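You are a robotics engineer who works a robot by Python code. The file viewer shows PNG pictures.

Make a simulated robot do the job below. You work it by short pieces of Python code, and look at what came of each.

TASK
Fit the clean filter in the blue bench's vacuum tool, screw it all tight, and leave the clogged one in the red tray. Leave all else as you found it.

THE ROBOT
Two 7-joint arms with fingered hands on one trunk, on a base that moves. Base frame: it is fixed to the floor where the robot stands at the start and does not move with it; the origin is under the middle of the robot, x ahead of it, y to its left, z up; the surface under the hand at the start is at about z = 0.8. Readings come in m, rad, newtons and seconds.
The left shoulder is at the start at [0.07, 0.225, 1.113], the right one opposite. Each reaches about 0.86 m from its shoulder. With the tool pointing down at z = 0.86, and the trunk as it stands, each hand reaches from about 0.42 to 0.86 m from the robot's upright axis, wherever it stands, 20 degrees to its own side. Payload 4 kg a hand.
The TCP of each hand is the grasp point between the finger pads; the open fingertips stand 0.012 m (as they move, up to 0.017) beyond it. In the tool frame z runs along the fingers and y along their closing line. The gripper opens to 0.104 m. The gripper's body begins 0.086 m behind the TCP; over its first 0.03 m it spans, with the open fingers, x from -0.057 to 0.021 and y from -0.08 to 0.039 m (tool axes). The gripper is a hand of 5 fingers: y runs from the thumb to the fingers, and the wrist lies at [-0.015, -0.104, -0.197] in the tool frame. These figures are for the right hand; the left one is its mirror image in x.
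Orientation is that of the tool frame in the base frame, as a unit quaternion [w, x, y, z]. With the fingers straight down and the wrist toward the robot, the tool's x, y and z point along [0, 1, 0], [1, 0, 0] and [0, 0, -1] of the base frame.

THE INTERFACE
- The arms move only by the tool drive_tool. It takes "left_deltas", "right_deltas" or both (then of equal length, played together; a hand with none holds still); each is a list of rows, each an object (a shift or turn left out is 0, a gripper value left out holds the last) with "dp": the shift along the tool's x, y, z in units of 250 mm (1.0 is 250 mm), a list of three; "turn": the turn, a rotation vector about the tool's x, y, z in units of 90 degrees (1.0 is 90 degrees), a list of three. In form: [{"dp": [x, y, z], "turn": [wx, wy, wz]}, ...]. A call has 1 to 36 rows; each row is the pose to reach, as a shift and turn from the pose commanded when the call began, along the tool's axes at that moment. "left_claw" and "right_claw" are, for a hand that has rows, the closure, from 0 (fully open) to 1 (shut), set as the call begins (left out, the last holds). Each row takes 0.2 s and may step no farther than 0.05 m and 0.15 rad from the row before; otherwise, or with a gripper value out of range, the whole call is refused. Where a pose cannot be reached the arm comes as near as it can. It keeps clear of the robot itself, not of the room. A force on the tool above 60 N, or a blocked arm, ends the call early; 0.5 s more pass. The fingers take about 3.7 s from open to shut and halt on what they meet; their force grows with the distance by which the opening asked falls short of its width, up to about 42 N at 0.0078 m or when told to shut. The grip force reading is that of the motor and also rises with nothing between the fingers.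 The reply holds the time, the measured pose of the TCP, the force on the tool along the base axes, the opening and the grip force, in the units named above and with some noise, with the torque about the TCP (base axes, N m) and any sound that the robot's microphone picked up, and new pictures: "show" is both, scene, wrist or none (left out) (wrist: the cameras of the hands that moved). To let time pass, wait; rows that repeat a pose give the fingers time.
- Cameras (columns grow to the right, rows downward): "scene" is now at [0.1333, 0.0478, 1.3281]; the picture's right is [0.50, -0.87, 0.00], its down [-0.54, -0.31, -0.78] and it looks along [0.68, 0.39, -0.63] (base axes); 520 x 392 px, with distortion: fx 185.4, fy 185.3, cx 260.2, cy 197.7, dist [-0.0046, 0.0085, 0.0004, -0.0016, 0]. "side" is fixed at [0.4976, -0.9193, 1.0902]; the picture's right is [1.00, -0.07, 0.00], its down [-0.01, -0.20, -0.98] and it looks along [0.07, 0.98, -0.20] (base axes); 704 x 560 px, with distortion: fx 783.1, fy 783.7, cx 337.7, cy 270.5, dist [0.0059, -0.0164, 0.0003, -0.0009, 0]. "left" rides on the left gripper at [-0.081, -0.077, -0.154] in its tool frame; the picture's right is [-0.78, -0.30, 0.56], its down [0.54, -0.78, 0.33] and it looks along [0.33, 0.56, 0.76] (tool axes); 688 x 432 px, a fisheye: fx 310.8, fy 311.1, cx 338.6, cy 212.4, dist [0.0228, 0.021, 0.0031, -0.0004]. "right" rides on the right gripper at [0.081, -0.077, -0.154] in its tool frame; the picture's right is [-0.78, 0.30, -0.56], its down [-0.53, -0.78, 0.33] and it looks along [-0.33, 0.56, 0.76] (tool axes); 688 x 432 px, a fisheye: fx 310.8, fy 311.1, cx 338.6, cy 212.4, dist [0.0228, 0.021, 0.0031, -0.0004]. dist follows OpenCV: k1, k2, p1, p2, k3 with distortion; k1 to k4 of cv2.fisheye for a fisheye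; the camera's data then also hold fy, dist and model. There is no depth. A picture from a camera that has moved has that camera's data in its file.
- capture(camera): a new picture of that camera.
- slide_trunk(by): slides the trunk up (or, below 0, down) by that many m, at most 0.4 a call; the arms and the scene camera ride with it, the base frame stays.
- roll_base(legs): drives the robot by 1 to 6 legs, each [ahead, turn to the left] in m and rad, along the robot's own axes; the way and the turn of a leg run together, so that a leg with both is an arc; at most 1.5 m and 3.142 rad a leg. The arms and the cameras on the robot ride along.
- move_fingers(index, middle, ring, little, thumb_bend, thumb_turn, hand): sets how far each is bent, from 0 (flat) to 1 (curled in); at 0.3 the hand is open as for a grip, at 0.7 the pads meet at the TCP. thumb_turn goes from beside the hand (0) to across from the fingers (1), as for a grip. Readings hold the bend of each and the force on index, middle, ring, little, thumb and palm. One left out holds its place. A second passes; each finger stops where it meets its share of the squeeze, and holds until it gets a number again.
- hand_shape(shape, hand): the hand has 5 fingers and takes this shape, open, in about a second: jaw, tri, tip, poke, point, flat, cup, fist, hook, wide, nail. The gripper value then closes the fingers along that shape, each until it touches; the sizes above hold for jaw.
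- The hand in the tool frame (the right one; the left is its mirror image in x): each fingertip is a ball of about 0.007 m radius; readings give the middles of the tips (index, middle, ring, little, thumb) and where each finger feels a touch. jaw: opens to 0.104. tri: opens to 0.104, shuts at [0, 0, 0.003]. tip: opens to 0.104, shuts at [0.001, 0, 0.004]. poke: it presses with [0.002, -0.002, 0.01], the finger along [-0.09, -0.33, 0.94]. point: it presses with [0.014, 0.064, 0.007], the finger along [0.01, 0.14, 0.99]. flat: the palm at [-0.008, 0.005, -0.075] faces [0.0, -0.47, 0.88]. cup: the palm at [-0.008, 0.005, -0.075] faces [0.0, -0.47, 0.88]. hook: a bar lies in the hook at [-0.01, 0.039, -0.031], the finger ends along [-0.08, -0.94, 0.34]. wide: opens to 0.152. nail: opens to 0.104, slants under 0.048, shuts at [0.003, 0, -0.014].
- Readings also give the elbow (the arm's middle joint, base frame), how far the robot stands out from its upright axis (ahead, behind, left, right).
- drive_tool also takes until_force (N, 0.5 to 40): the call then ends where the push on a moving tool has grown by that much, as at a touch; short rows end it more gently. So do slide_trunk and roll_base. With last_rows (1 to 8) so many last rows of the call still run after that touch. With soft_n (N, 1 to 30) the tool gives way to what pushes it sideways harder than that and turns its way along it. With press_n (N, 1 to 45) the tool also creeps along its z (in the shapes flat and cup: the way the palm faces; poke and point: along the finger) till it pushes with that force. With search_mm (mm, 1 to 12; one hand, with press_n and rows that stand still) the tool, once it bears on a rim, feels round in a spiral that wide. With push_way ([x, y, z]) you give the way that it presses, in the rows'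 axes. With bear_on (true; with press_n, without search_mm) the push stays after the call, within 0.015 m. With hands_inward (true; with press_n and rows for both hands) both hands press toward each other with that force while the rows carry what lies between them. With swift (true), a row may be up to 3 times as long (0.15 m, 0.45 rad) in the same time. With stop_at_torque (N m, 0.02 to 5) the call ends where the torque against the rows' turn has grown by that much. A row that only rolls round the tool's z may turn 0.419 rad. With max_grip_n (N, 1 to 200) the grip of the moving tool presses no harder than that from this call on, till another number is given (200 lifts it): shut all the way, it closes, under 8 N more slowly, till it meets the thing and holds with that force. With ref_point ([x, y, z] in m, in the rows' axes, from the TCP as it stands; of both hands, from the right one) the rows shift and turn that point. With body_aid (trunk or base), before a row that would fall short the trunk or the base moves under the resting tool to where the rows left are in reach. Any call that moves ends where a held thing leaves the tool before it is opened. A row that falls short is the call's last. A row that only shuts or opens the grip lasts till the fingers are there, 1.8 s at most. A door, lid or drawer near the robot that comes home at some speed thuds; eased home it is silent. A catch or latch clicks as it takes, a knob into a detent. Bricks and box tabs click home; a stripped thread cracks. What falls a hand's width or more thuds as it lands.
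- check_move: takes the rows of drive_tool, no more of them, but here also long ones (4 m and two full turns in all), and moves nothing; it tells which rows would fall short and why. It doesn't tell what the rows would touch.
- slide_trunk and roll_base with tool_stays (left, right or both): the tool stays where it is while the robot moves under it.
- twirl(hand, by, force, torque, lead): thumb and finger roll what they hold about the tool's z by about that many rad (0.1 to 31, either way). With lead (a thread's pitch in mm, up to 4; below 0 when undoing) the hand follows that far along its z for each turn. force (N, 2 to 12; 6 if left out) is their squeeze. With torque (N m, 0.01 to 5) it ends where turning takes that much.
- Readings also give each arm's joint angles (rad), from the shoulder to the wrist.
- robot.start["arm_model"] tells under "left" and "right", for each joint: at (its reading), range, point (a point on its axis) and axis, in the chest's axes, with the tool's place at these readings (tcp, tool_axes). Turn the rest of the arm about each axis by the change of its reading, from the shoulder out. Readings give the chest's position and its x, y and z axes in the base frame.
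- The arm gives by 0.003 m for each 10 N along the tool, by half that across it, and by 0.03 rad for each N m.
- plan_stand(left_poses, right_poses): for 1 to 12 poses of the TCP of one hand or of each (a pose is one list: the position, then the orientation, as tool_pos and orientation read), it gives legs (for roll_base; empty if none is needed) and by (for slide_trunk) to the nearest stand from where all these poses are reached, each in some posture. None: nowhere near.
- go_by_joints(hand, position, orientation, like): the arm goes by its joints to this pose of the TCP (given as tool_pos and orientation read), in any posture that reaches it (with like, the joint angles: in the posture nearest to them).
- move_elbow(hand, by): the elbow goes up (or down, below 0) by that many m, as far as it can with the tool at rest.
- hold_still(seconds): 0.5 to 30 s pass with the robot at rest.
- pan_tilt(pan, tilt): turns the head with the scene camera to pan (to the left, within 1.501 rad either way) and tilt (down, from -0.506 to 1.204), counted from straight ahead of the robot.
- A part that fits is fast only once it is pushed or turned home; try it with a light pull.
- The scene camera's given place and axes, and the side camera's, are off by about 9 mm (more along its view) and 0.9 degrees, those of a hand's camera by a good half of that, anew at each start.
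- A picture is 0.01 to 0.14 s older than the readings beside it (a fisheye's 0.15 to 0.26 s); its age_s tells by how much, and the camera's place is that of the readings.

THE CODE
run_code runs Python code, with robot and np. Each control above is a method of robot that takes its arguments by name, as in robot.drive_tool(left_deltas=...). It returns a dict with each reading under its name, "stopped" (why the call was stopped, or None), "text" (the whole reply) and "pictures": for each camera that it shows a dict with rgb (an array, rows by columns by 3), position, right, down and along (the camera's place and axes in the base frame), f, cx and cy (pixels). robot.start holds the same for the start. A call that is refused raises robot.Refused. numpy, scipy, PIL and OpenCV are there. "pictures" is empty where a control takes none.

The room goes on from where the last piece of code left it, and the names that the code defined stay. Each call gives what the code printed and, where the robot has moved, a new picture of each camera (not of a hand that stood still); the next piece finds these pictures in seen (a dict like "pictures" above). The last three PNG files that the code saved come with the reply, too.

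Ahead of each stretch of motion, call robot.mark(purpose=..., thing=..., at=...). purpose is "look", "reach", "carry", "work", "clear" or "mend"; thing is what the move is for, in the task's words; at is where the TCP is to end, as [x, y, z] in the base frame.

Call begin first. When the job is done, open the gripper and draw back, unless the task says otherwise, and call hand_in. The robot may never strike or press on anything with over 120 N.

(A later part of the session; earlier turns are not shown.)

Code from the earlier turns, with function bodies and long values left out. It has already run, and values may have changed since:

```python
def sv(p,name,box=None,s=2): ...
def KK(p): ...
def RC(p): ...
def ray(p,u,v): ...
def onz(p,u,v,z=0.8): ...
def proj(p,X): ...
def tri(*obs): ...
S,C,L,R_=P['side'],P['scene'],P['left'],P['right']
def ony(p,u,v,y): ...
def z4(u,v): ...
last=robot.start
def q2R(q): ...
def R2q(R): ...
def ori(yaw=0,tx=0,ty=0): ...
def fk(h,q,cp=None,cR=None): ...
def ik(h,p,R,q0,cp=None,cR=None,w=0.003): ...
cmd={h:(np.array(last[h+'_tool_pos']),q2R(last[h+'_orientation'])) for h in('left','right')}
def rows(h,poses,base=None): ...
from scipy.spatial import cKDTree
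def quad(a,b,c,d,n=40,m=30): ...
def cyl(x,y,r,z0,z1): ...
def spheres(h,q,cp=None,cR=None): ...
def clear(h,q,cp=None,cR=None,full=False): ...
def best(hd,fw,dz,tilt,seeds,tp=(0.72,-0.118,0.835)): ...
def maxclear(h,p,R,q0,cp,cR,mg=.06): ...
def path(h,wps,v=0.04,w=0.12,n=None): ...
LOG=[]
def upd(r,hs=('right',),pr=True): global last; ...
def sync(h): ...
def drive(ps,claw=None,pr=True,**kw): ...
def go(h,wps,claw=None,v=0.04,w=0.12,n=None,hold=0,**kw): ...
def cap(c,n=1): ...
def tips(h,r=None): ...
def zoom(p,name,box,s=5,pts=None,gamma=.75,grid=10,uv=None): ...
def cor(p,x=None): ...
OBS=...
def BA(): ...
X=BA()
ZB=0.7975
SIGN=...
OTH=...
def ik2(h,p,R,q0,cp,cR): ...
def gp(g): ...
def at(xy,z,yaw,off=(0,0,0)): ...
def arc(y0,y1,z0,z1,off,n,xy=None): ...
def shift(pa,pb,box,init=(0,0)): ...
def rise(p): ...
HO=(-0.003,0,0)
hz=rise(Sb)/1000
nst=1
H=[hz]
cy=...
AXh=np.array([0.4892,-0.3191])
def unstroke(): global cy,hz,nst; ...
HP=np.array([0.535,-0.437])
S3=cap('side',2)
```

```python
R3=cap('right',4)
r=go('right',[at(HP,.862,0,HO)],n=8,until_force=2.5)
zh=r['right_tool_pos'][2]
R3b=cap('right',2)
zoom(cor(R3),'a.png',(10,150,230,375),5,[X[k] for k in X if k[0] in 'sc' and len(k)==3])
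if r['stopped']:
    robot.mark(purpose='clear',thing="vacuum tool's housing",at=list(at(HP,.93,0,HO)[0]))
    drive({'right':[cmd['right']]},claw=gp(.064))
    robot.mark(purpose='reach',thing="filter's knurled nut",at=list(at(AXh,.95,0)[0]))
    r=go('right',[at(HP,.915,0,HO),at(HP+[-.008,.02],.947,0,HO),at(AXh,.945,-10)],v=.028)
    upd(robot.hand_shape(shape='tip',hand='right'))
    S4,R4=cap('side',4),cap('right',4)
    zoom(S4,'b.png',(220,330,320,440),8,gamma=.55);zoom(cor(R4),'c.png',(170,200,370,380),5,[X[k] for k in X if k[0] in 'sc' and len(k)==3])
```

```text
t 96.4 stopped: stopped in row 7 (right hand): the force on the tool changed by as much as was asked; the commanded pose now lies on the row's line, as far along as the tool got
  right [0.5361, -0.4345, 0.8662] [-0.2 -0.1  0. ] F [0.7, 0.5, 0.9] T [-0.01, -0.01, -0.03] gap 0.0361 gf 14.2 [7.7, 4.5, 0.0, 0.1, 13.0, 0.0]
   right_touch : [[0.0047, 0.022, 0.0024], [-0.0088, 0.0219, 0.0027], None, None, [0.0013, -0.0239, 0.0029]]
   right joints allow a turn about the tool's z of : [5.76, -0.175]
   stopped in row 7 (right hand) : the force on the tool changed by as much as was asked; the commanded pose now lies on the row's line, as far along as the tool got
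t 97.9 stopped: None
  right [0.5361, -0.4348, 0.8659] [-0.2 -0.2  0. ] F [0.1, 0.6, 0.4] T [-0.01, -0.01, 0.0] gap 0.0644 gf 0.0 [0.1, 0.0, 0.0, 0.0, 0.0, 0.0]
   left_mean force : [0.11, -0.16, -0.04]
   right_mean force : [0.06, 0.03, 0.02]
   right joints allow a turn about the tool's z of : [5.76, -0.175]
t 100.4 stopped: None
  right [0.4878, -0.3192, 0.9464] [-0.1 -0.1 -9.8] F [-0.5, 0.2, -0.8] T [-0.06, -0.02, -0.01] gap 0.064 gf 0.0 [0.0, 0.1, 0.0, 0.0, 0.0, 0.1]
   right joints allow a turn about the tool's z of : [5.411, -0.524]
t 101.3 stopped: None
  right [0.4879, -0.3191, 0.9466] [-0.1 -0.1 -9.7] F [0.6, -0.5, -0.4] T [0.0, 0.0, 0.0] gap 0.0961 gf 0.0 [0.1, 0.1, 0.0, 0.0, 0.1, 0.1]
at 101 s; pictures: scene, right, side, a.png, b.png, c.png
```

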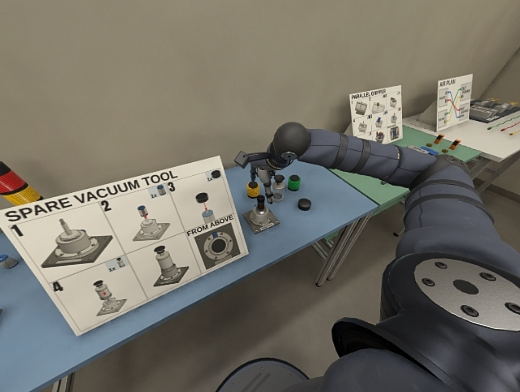

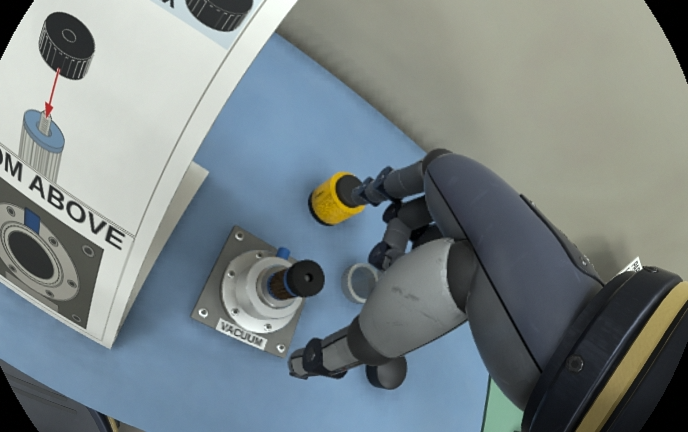

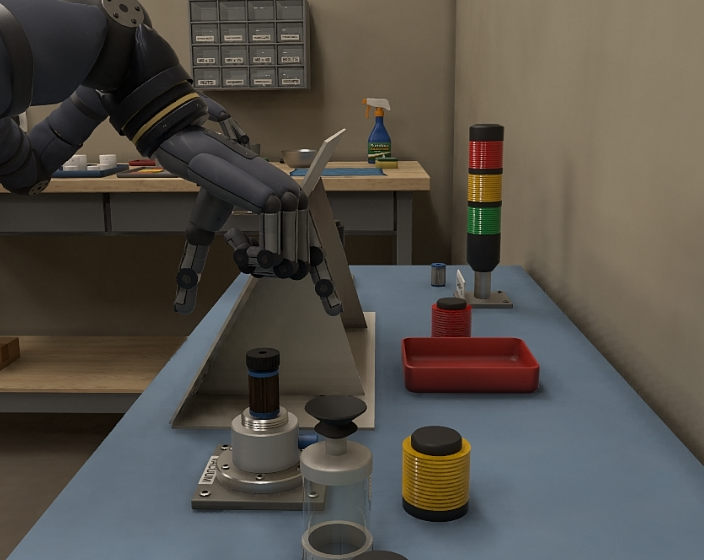

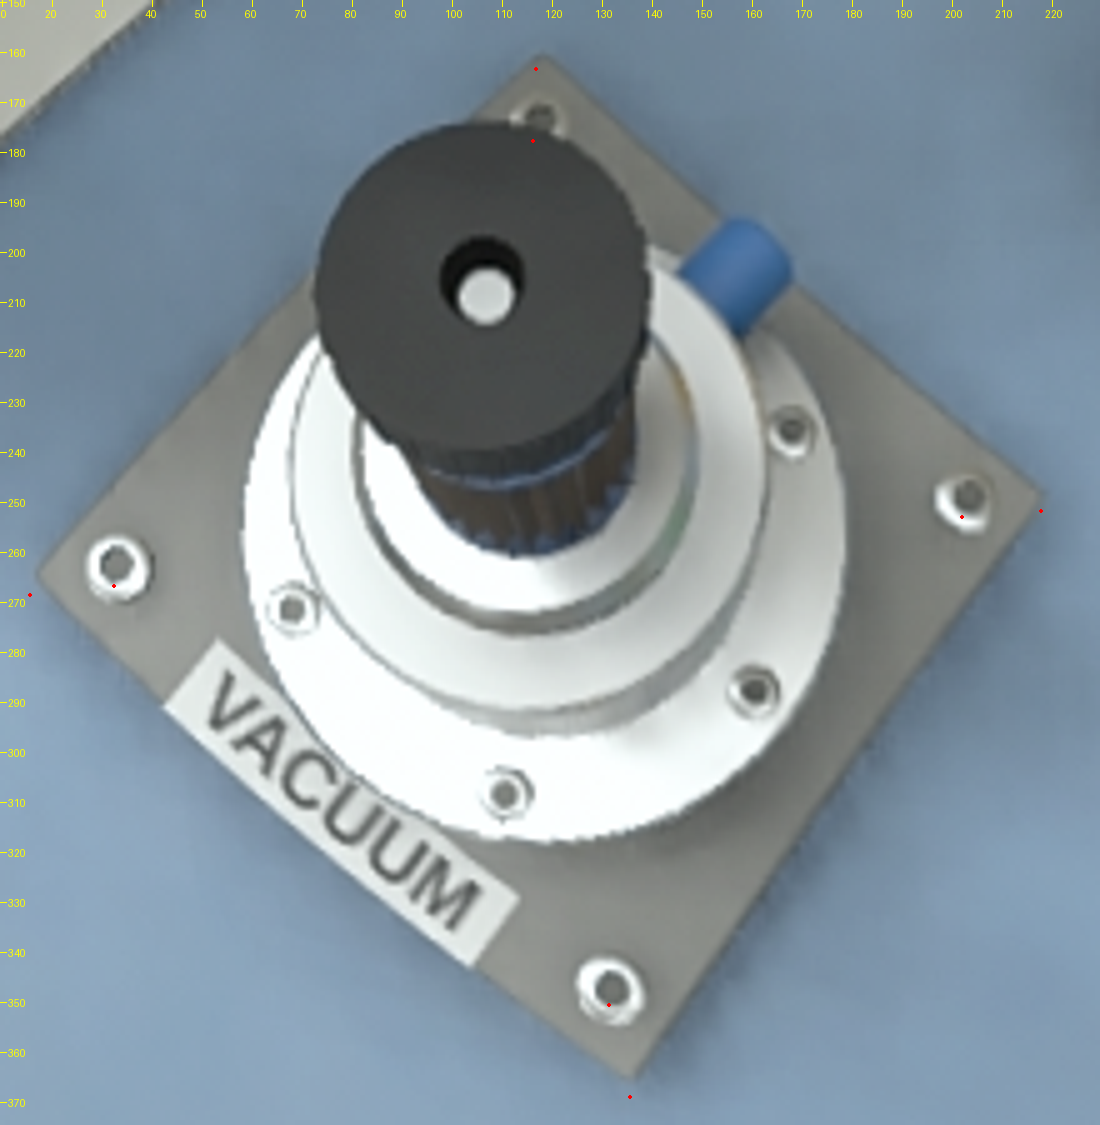

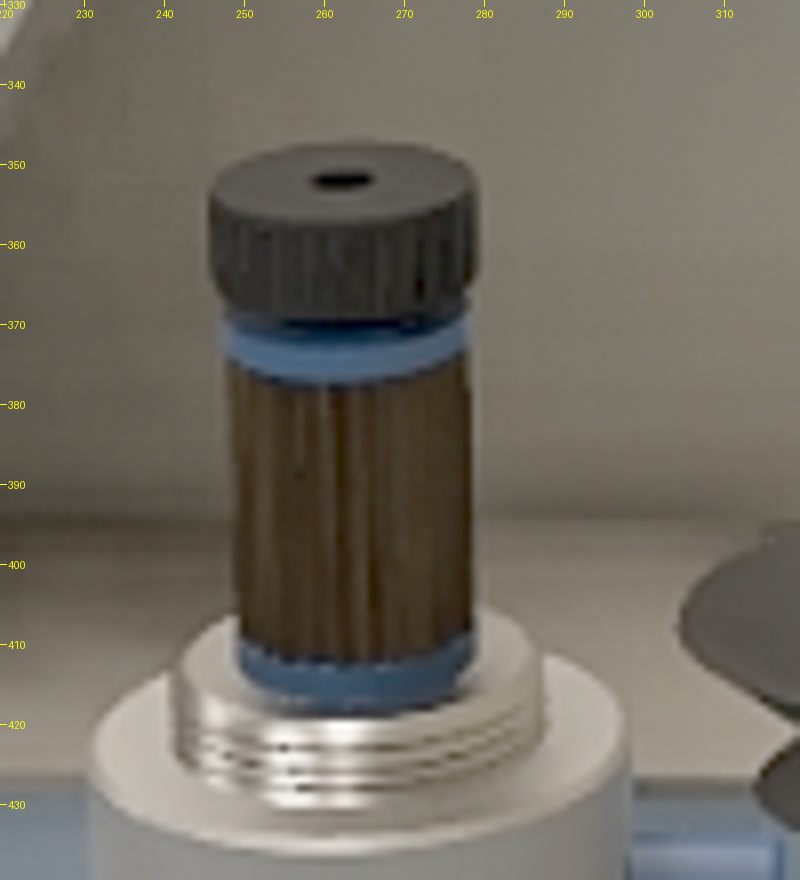

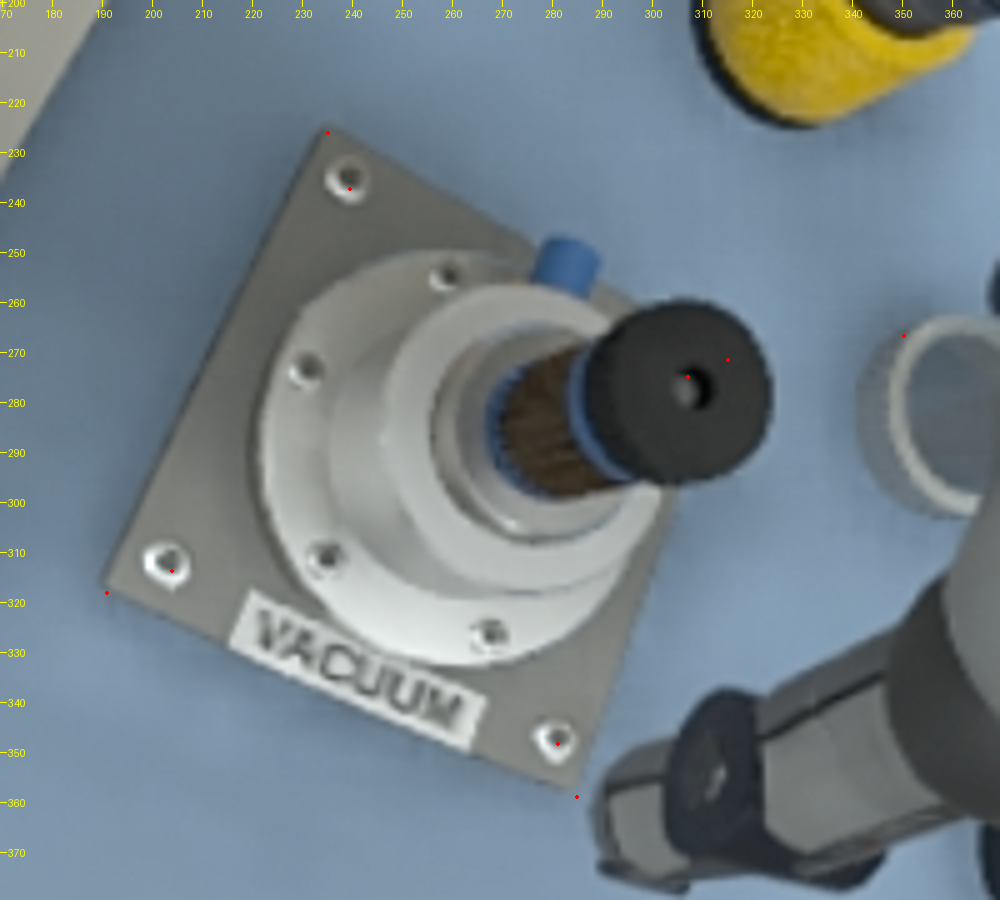

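```python
for n,uv in {'s++':(117.2,173.6),'s-+':(32.7,262.3),'s--':(131.5,347.3),'s+-':(203,249),'c++':(117.6,159.8),'c-+':(16.4,264.6),'c--':(135.6,365.5),'c+-':(218.4,248.6)}.items():OBS[n].append((R3,*uv))
for n,uv in {'s++':(239,235.3),'s-+':(202.7,312.1),'s--':(280.6,347.3),'c++':(234.6,224),'c-+':(189.8,316.2),'c--':(284.6,357.6)}.items():OBS[n].append((R4,*uv))
OBS['nut']=[(R3,105.7,205.2),(R4,307.5,277.2),(S4,262.2,351.9)]
OBS['stud']=[(R3,106.6,208.6),(R4,305.2,277.8)]
X=BA()
Sc=cor(S4);yy=X['nut'][1]
for n,uv in [('nut top',(262.2,351.9)),('nut knurl bottom',(262.5,364.7)),('filter top',(262.8,367.3)),('filter bottom',(264,413.6)),('body top',(264.3,422.3))]:print(n,ony(Sc,*uv,yy))
print([ (l['chest position'],l['left_tool_pos']) for l in LOG[::5]])
```

```text
side [ 0.0041 -0.003   0.0059 -0.0045  0.0079  0.0092]
scene [ 0.0015 -0.0021  0.0165  0.0031  0.0052  0.0082]
left [-0.0005  0.      0.0099 -0.0021 -0.0008 -0.0007]
right [-0.0023  0.0026  0.0044  0.0012  0.0079 -0.0113]
cup [ 0.4902 -0.3204  0.955 ] [0.0005 0.0006 0.0006] [[0.7, 0.0], [0.0, -2.8], [-0.4, 1.0]]
s-- [ 0.4437 -0.3562  0.807 ] [0.0006 0.0006 0.0008] [[-0.2, -0.3], [-0.3, -0.8], [0.1, -0.2], [0.1, 0.0], [0.3, 0.1]]
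s+- [ 0.5261 -0.3669  0.8071] [0.0005 0.0006 0.0008] [[0.5, 0.2], [-0.3, 0.7]]
s-+ [ 0.4545 -0.2738  0.807 ] [0.0006 0.0006 0.0008] [[-0.1, -0.4], [-0.4, -0.7], [0.4, -0.0], [-0.3, -0.3], [0.1, 0.1], [0.0, 0.5], [0.6, 0.1]]
s++ [ 0.5368 -0.2846  0.807 ] [0.0005 0.0006 0.0008] [[0.4, -0.2], [-0.2, -0.8], [-0.1, -0.2], [-0.5, -0.0], [0.1, 1.0], [0.2, 0.5]]
c-- [ 0.4343 -0.3636  0.8047] [0.0006 0.0007 0.0008] [[-0.4, -0.4], [-0.0, -0.7], [0.1, 1.2], [0.1, 0.0], [0.1, 0.4]]
c+- [ 0.5338 -0.3765  0.8047] [0.0005 0.0006 0.0008] [[0.2, -0.2], [-0.2, 0.1]]
c-+ [ 0.4472 -0.2641  0.8048] [0.0006 0.0007 0.0008] [[-0.3, 0.9], [-0.2, -1.3], [0.5, 0.2], [-0.4, -0.2], [0.7, 0.3]]
c++ [ 0.5467 -0.277   0.8048] [0.0005 0.0006 0.0008] [[0.2, 0.3], [-0.3, -0.7], [-0.2, -0.1], [0.2, 0.7], [0.2, 0.8]]
sb [ 0.59   -0.2323  0.8006] [0.0009 0.001  0.0012] [[-0.1, 0.0], [0.0, -0.1]]
sb2 [0.644  0.1814 0.8032] [0.0022 0.0032 0.0024] [[0.0, -0.0], [0.0, 0.0]]
yel [ 0.6177 -0.3758  0.8528] [0.0008 0.001  0.001 ] [[-0.2, 0.1], [0.1, -0.5], [0.5, 0.1]]
clean [0.7729 0.3534 0.836 ] [0.0033 0.0031 0.0029] [[0.1, -0.1], [0.1, -0.0], [0.1, 0.2]]
signfar [0.453  0.2076 0.8055] [0.0018 0.002  0.0039] [[-0.5, -0.6], [0.1, 0.4], [-0.1, -0.1], [-0.2, -0.1]]
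signnear [ 0.399  -0.2086  0.8046] [0.001  0.0009 0.0017] [[0.4, 0.4], [-0.5, 0.5], [0.2, -0.4], [0.0, -1.1]]
signtop [0.5993 0.1867 1.0655] [0.0023 0.0025 0.002 ] [[-0.1, 0.2], [0.1, -0.5]]
nut [ 0.4899 -0.3204  0.9052] [0.0005 0.0006 0.0007] [[-0.2, -0.1], [0.3, 0.1], [0.2, 0.2]]
stud [ 0.49   -0.3204  0.9012] [0.0006 0.0006 0.001 ] [[0.1, -0.1], [-0.0, 0.2]]
[[-0.6, 0.3], [-0.2, -0.2], [-0.9, -1.1], [-1.4, -3.9], [0.3, 0.2], [-0.4, 0.4], [1.2, 0.6], [-0.3, -0.4]]
nut top [ 0.4898 -0.3204  0.9054]
nut knurl bottom [ 0.4897 -0.3204  0.8949]
filter top [ 0.4899 -0.3204  0.8928]
filter bottom [ 0.4899 -0.3204  0.8541]
body top [ 0.4899 -0.3204  0.8467]
[([0.001, -0.0008, 1.1122], [0.3904, 0.4564, 0.9996]), ([0.001, -0.0006, 1.1122], [0.3903, 0.4566, 0.9996]), ([-0.0008, -0.0008, 1.1115], [0.3905, 0.4567, 1.0]), ([0.0006, 0.0008, 1.1134], [0.3914, 0.4566, 1.0]), ([0.0002, 0.0009, 1.1135], [0.3919, 0.4566, 1.0]), ([0.0, -0.0007, 1.1137], [0.392, 0.4558, 1.0004]), ([0.0005, 0.0006, 1.1134], [0.3919, 0.4565, 1.0002]), ([0.0008, -0.0004, 1.1137], [0.3918, 0.4564, 1.0003])]
at 101 s; pictures: none, as the robot has not moved
```

```python
AX=np.array([0.4898,-0.3201]);NO=(0.0005,0,0);ZN=0.9037
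robot.mark(purpose='reach',thing="filter's knurled nut",at=list(at(AX,ZN,-32,NO)[0]))
r=go('right',[at(AX,.925,-25,NO),at(AX,ZN,-32,NO)],claw=gp(.036),n=10)
print(r['right_fingertips'])
S5,R5=cap('side',3),cap('right',3)
zoom(cor(S5),'a.png',(210,310,320,420),7,tips('right'),gamma=.55);zoom(cor(R5),'b.png',(270,200,400,350),6,np.r_[tips('right'),[X['nut']]],gamma=.55)
```

```text
t 103.7 stopped: None
  right [0.4909, -0.322, 0.9055] [  0.4   0.  -31.8] F [0.5, 0.0, -0.5] T [0.0, 0.06, -0.03] gap 0.0332 gf 0.0 [0.1, 0.0, 0.0, 0.0, 0.1, 0.0]
   right joints allow a turn about the tool's z of : [5.061, -1.047]
[[0.0008, 0.0253, 0.004], [-0.0088, -0.0047, -0.0469], [-0.0256, -0.0074, -0.055], [-0.036, -0.0076, -0.0617], [-0.0006, -0.0258, 0.0036]]
at 104 s; pictures: scene, right, side, a.png, b.png
```

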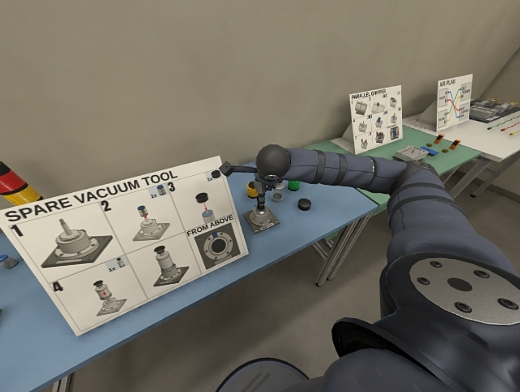

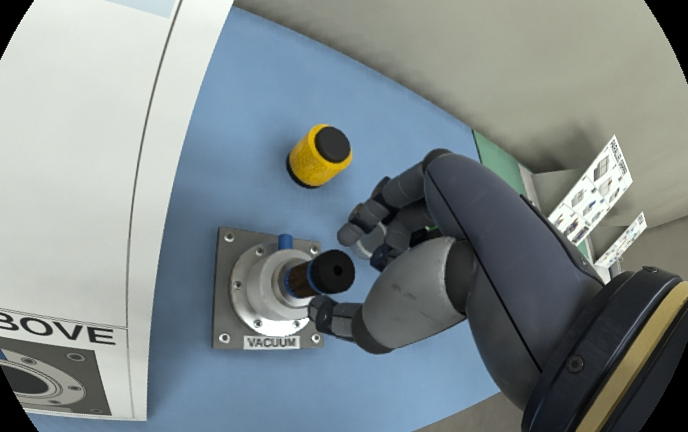

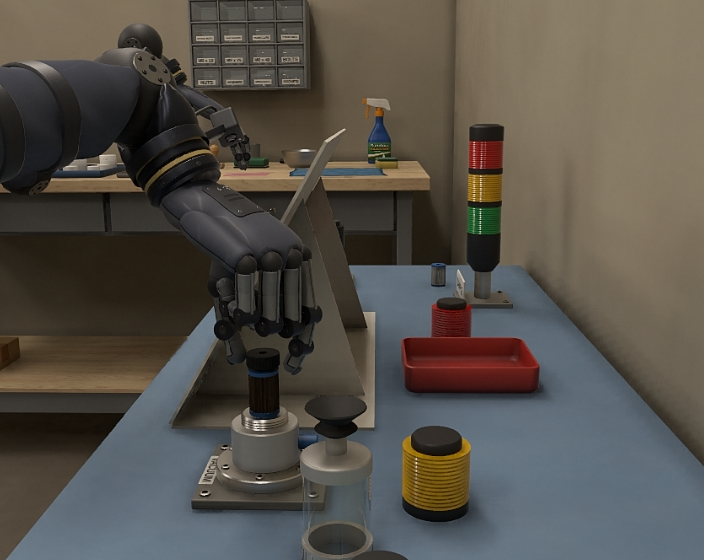

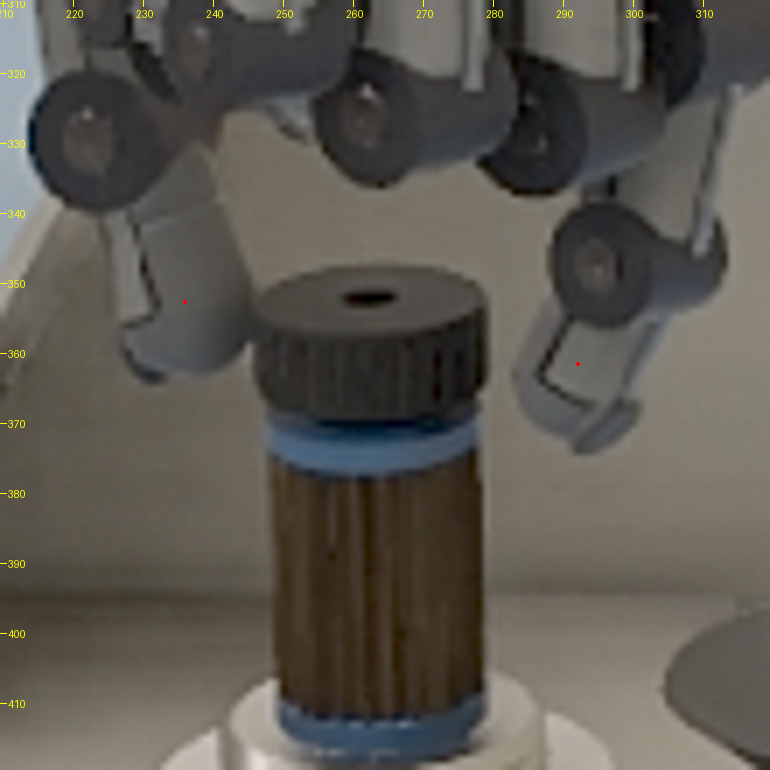

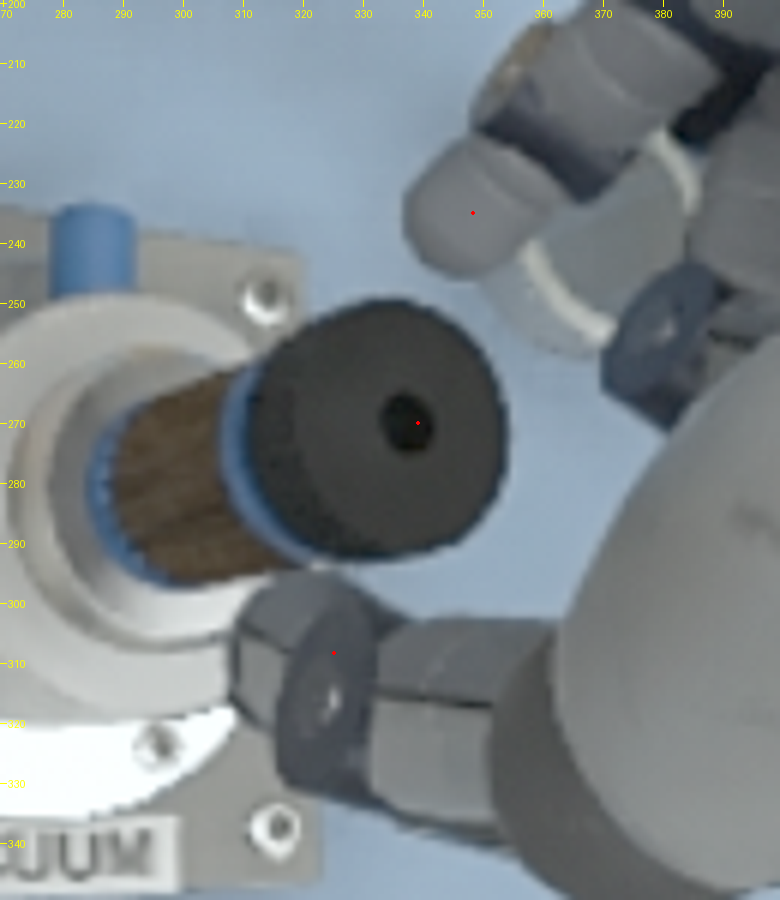

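```python
def ontool(h,Xw,r=None):
    r=r or last;return q2R(r[h+'_orientation']).inv().apply(np.array(Xw)-r[h+'_tool_pos'])
sync('right')
robot.mark(purpose='work',thing="filter's knurled nut",at=list(at(AX,ZN,5,NO)[0]))
r=go('right',[at(AX,ZN,-32,NO)],claw=1,max_grip_n=20,n=2,hold=4);print(r['right_fingertips'],ontool('right',np.r_[AX,.9]))
r=drive({'right':arc(-32,5,ZN,ZN+.0002,NO,14)},stop_at_torque=0.15);print(r['right_fingertips'],ontool('right',np.r_[AX,.9]))
S6=cap('side',4);NB=(250,345,275,359)
def nrise(p):return -shift(S4,p,NB)[1]*0.80
print(nrise(S6));zoom(cor(S6),'a.png',(210,310,320,420),7,tips('right'),gamma=.55)
```

```text
t 105.4 stopped: None
  right [0.4884, -0.3208, 0.9048] [ -0.2   0.1 -31.9] F [0.2, -0.7, 0.0] T [0.0, 0.01, 0.02] gap 0.0197 gf 19.9 [19.5, 0.1, 0.0, 0.0, 18.7, 0.0]
   left_mean force : [-0.23, -0.01, 0.19]
   right_mean force : [1.17, -0.09, 0.13]
   right_touch : [[0.0065, 0.0131, 0.0037], None, None, None, [0.0003, -0.0112, 0.0025]]
   right joints allow a turn about the tool's z of : [5.061, -1.047]
[[0.0066, 0.016, 0.0037], [-0.008, -0.004, -0.0554], [-0.0252, -0.0072, -0.0622], [-0.0362, -0.0072, -0.0682], [-0.0013, -0.0158, 0.0026]] [0.0014 0.0008 0.0048]
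t 108.7 stopped: None
  right [0.4893, -0.3184, 0.9034] [0.  0.3 4.9] F [2.8, 1.1, -0.1] T [-0.01, -0.05, -0.08] gap 0.0184 gf 20.3 [19.3, 0.1, 0.0, 0.1, 17.3, 0.0]
   right_touch : [[-0.0004, 0.013, 0.0042], None, None, None, [0.0058, -0.0101, 0.0016]]
   right joints allow a turn about the tool's z of : [5.585, -0.349]
[[0.0005, 0.0159, 0.0039], [-0.0091, -0.0019, -0.0595], [-0.0241, -0.0035, -0.0662], [-0.0367, -0.0059, -0.0715], [0.0077, -0.0141, 0.0027]] [-0.0017  0.0004  0.0034]
-0.028469673181460677
at 109 s; pictures: scene, right, side, a.png
```

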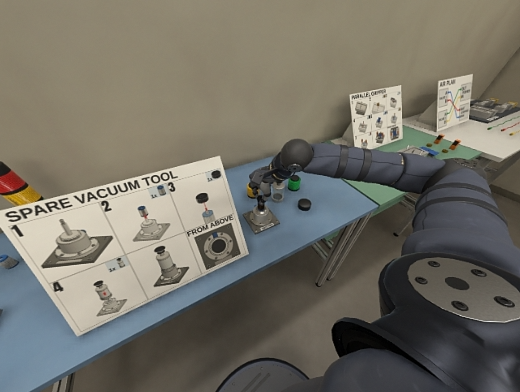

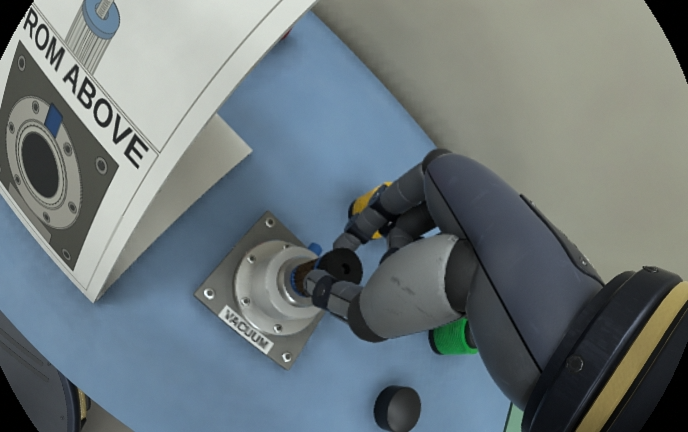

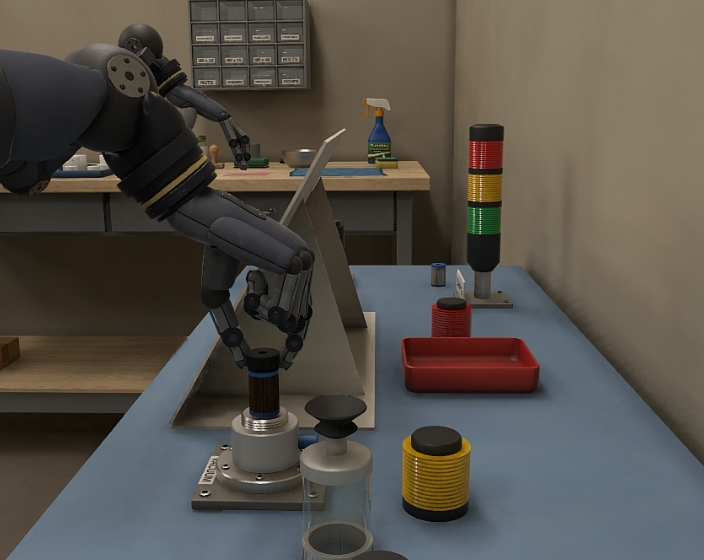

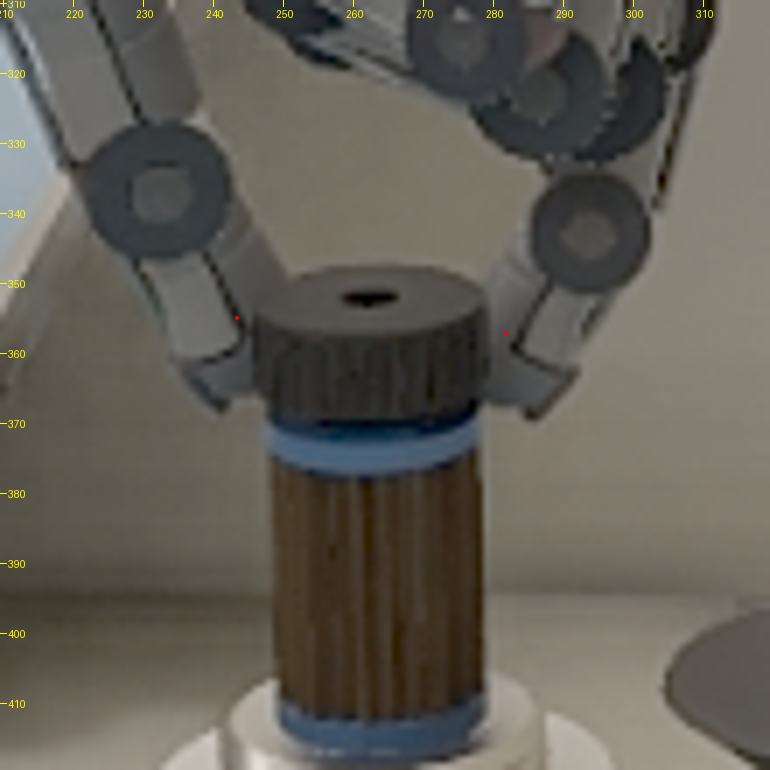

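```python
NO=(0.0015,0,0)
robot.mark(purpose='work',thing="filter's knurled nut",at=list(at(AX,ZN,-25,NO)[0]))
r=drive({'right':[cmd['right']]+arc(5,-25,ZN,ZN,NO,6)},claw=gp(.034));print(r['right_fingertips'],ontool('right',np.r_[AX,.9]))
e=ontool('right',np.r_[AX,.9])
if np.linalg.norm(e[:2]-NO[:2])<.0015:
    r=upd(robot.twirl(hand='right',by=-2.5,force=10,torque=0.3,lead=-1.0));print(r['right_fingertips'],ontool('right',np.r_[AX,.9]))
    S6=cap('side',4);print(nrise(S6));zoom(cor(S6),'a.png',(210,310,320,420),7,tips('right'),gamma=.55)
```

```text
t 111.2 stopped: None
  right [0.4901, -0.3201, 0.9037] [ -0.    0.2 -25.2] F [0.5, 0.5, -0.1] T [0.01, -0.01, 0.03] gap 0.0339 gf 0.2 [0.0, 0.0, 0.0, 0.0, 0.1, 0.1]
   right joints allow a turn about the tool's z of : [5.061, -0.873]
[[-0.0004, 0.0241, 0.0041], [-0.0096, -0.0039, -0.0464], [-0.0247, -0.0078, -0.0548], [-0.0367, -0.0093, -0.0615], [0.0004, -0.0248, 0.0025]] [-0.0001 -0.0003  0.0037]
at 111 s; pictures: scene, right, side
```

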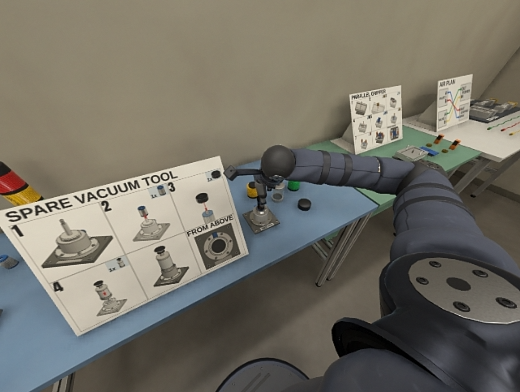

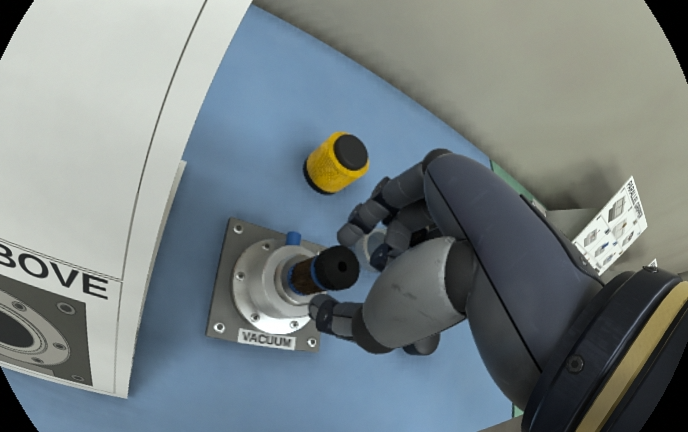

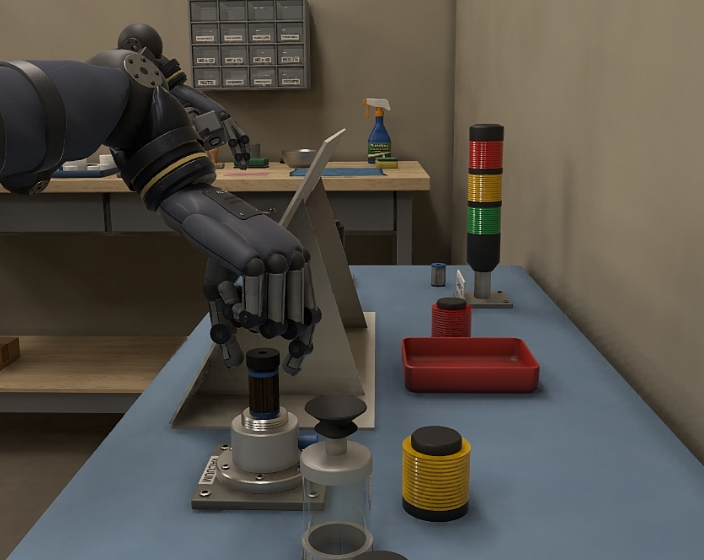

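```python
r=upd(robot.twirl(hand='right',by=-2.5,force=10,torque=0.3,lead=-1.0));print(r['right_fingertips'],ontool('right',np.r_[AX,.9]))
S7=cap('side',4);print(nrise(S7));zoom(cor(S7),'a.png',(210,310,320,420),7,tips('right'),gamma=.55)
```

```text
t 127.3 stopped: None
  right [0.4902, -0.3206, 0.9034] [-0.4  0.1 -3.1] F [1.3, 0.4, 0.7] T [-0.01, -0.01, 0.01] gap 0.0278 gf 0.0 [0.1, 0.1, 0.1, 0.1, 0.0, 0.0]
   left_mean force : [-0.1, 0.08, -0.14]
   right_mean force : [0.05, 0.08, -0.22]
   fingers rolled : -2.496
   strokes : 2
[[-0.0008, 0.0213, 0.0039], [-0.0091, -0.0047, -0.049], [-0.0256, -0.0071, -0.0569], [-0.0375, -0.0075, -0.0641], [0.0001, -0.0228, 0.0023]] [ 0.0005 -0.0004  0.0034]
0.33296979018174927
at 127 s; pictures: scene, right, side, a.png
```

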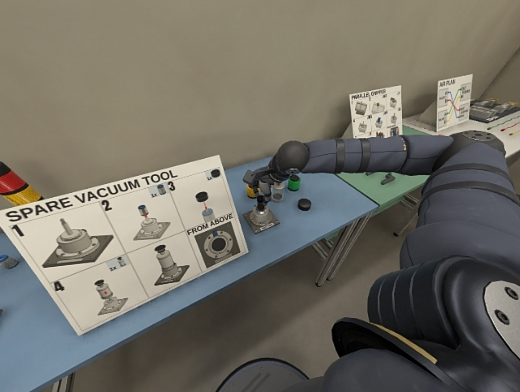

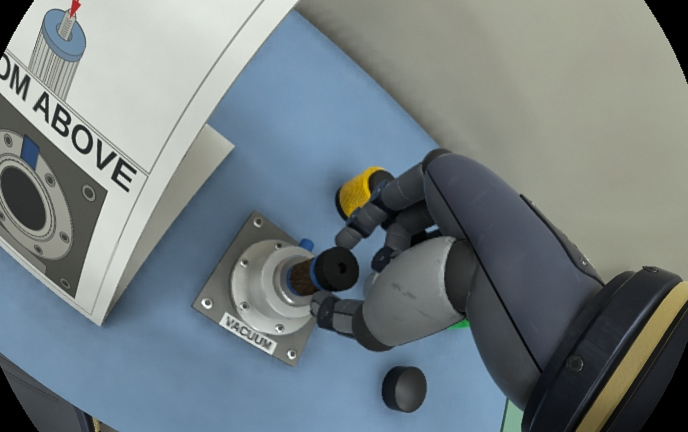

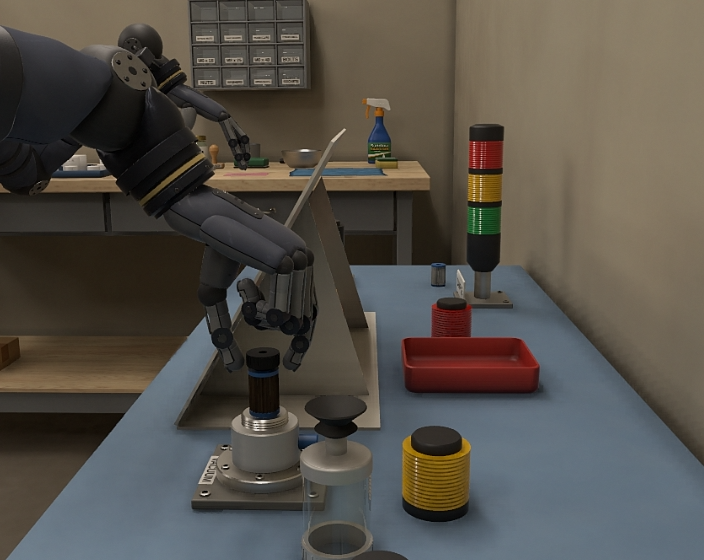

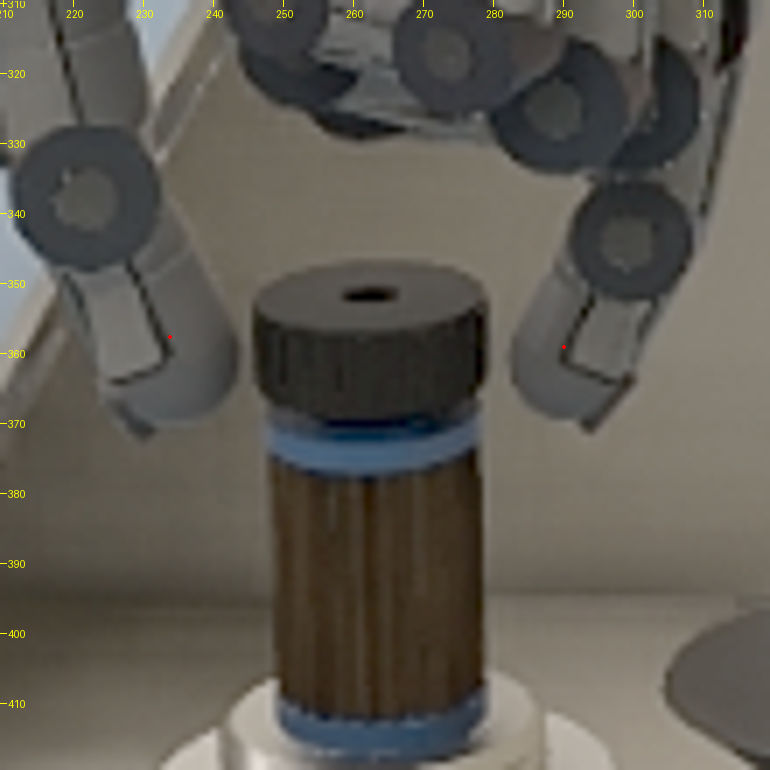

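```python
print(last['text'])
print(shift(S4,S7,(366,416,384,433)),shift(S4,S7,(368,306,382,320)),shift(S4,S7,(168,415,190,432)))
zoom(S4,'a.png',(160,110,400,440),3);zoom(S7,'b.png',(160,110,400,440),3)
R7=cap('right',3);zoom(cor(R7),'c.png',(0,0,320,340),3,[X['sb'],X['signnear']])
print(onz(cor(R7),235,146,.8006),onz(cor(R7),100,325,.8046),X['sb'],X['signnear'])
```

```text
time: 127.3
left_tool_pos: [0.3918, 0.4564, 1.0003]
left_orientation: [0.0, 0.707, 0.707, -0.001]
left_force: [0.2, 0.5, -0.4]
left_mean force: [-0.1, 0.08, -0.14]
left_torque: [-0.01, 0.0, 0.02]
left_finger_gap: 0.1037
left_grasp_force: 0.0
left_shape: jaw
left_bend: [0.3, 0.3, 0.3, 0.3, 0.3, 0.97]
left_finger forces: [0.0, 0.0, 0.0, 0.1, 0.0, 0.1]
left_fingertips: [[-0.0065, 0.0574, 0.0023], [0.0104, 0.0578, 0.0039], [0.0273, 0.0593, -0.0001], [0.0434, 0.0563, -0.0193], [-0.0004, -0.0583, 0.0014]]
left_joint angles: [-0.183, 1.15, 0.817, 2.157, 1.306, -1.677, 0.26]
left_elbow: [0.0632, 0.5329, 0.9909]
right_tool_pos: [0.4902, -0.3206, 0.9034]
right_orientation: [0.002, 0.726, 0.688, -0.003]
right_force: [1.3, 0.4, 0.7]
right_mean force: [0.05, 0.08, -0.22]
right_torque: [-0.01, -0.01, 0.01]
right_finger_gap: 0.0278
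right_grasp_force: 0.0
right_shape: tip
right_bend: [0.58, 0.94, 0.96, 0.98, 0.59, 1.0]
right_finger forces: [0.1, 0.1, 0.1, 0.1, 0.0, 0.0]
right_fingertips: [[-0.0008, 0.0213, 0.0039], [-0.0091, -0.0047, -0.049], [-0.0256, -0.0071, -0.0569], [-0.0375, -0.0075, -0.0641], [0.0001, -0.0228, 0.0023]]
right_joint angles: [1.85, 1.342, -1.929, 2.178, -2.121, 1.091, -2.098]
right_elbow: [0.1597, -0.5407, 1.1337]
trunk travel left (down, up): [-0.61, 0.33]
robot x, y, heading: [0.0029, 0.0001, 0.0]
stands out: [0.537, 0.27, 0.601, 0.613]
chest position: [0.0009, 0.0011, 1.1135]
chest axes: [[1.0, 0.0, -0.0001], [0.0, 1.0, 0.0], [0.0001, 0.0, 1.0]]
head pan, tilt: [-0.618, 0.752]
fingers rolled: -2.496
strokes: 2
[5.6212 0.0547] [0.418  0.0635] [5.1292 1.0786]
[ 0.5978 -0.2336  0.8006] [ 0.4043 -0.2103  0.8046] [ 0.59   -0.2323  0.8006] [ 0.399  -0.2086  0.8046]
at 127 s; pictures: a.png, b.png, c.png
```

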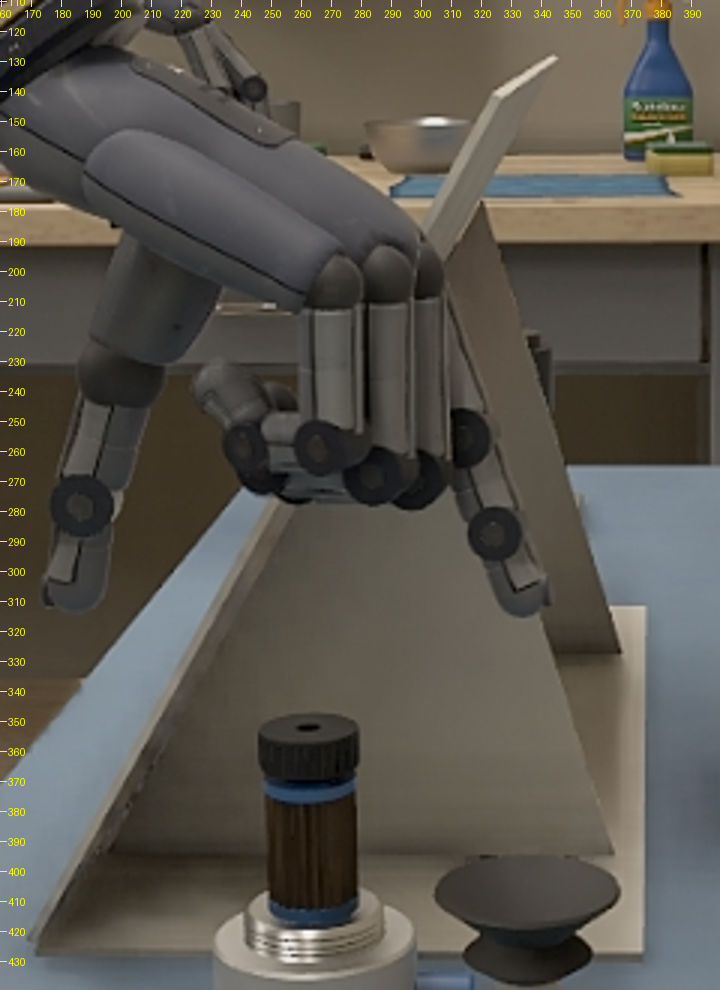

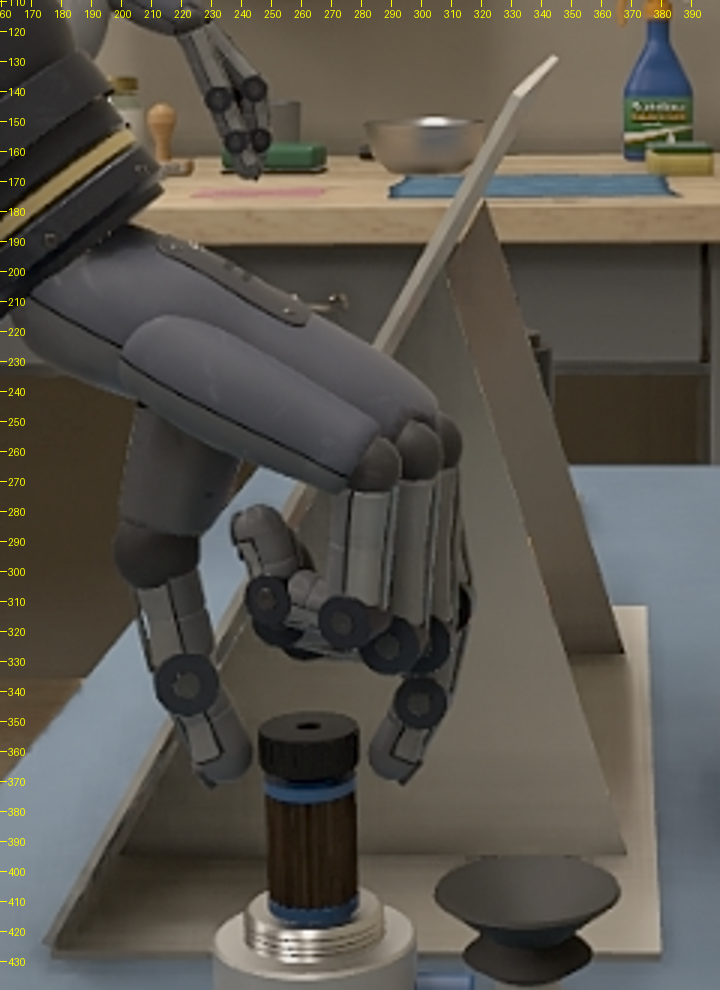

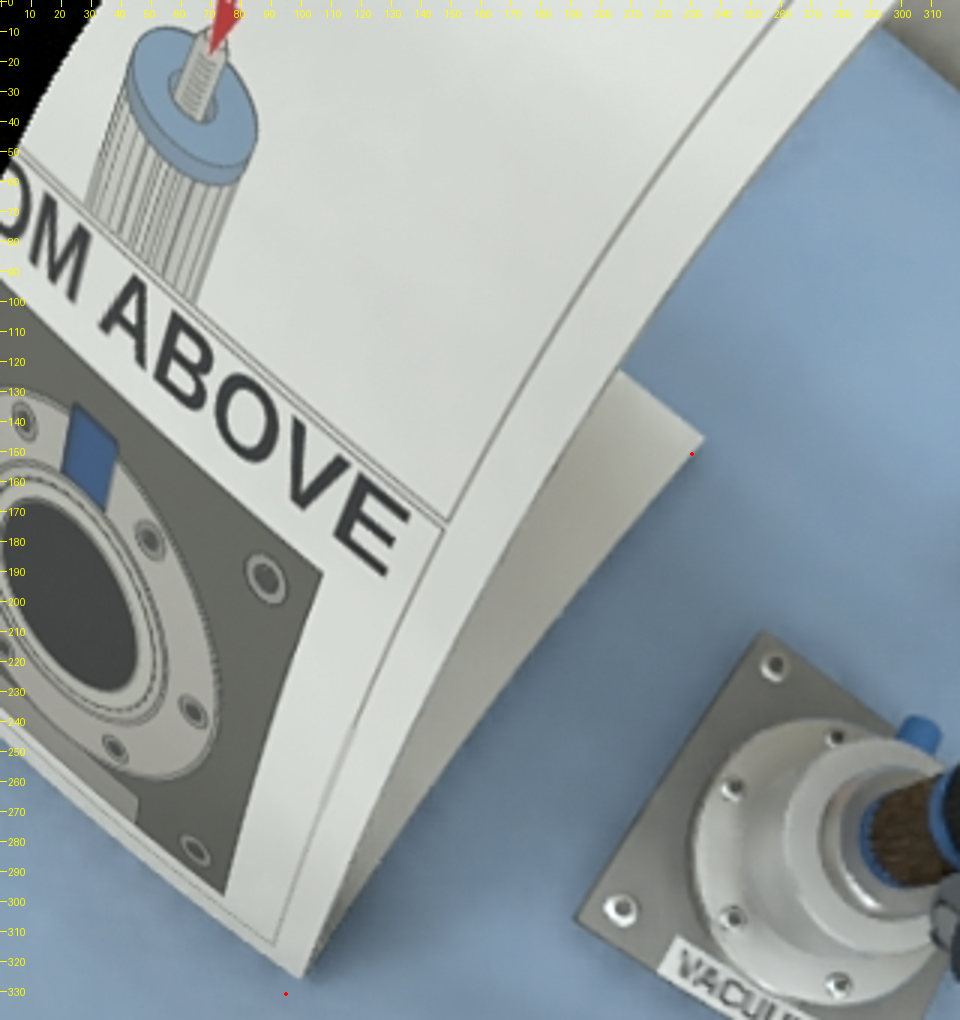

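```python
SIGN[:,0]+=0.005*np.clip((0.2-SIGN[:,1])/.43,0,1);TREE=cKDTree(np.r_[SIGN,OTH,cyl(*HP,.024,.8,.906)])
sync('right');cy=-3.1;NO=(0.0005,0,0);nz=nrise(S7)/1000;NS=[nz]
robot.mark(purpose='work',thing="filter's knurled nut",at=list(at(AX,ZN+.004,19,NO)[0]))
def nutstroke():
    global nz,cy
    z=ZN+nz
    r=drive({'right':([cmd['right']] if last['right_grasp_force']>1 else [])+arc(cy,-38,cmd['right'][0][2],z,NO,8)},claw=gp(.032),pr=False)
    e=ontool('right',np.r_[AX,.9+nz])
    r=drive({'right':[cmd['right']]+arc(-38,19,z,z+.0022,NO,8)},claw=1,max_grip_n=8,pr=False);cy=19
    p=cap('side',3);n=nrise(p)/1000;d=n-nz;nz=n;NS.append(nz)
    print(len(NS)-1,'rise',round(nz*1000,2),'d',round(d*1000,2),r['time'],r['stopped'],e,ontool('right',np.r_[AX,.9+nz]),r['right_force'],r['right_fingertips'][0],r['right_fingertips'][4]);return d,r
for i in range(4):
    d,r=nutstroke()
    if d>.0006 or r['stopped']:break
print(last['right_joint angles'])
zoom(cor(cap('side',3)),'a.png',(210,310,320,420),7,tips('right'),gamma=.55)
```

```text
1 rise 0.53 d 0.2 132.1 None [ 0.0002 -0.0004  0.0034] [-0.0006 -0.0011  0.0036] [0.5, -0.1, -3.3] [0.0, 0.0161, 0.0038] [-0.0001, -0.0179, 0.0029]
2 rise 0.7 d 0.17 138.0 None [-0.0001  0.001   0.003 ] [-0.0008 -0.0002  0.0049] [1.1, 1.9, -2.5] [-0.0001, 0.016, 0.0042] [0.0014, -0.0178, 0.0031]
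3 rise 0.8 d 0.1 143.9 None [ 0.001  -0.0004  0.0027] [ 0.0011 -0.      0.0049] [-0.4, 0.9, -2.2] [0.0013, 0.0167, 0.003] [0.0015, -0.018, 0.003]
4 rise 0.89 d 0.09 149.8 None [ 0.0007 -0.0004  0.0049] [0.0016 0.0008 0.005 ] [-0.3, 0.3, -1.6] [-0.0003, 0.0167, 0.0034] [0.0015, -0.0183, 0.0029]
[1.813, 1.403, -1.873, 2.086, -1.826, 0.899, -2.7]
at 150 s; pictures: scene, right, side, a.png
```

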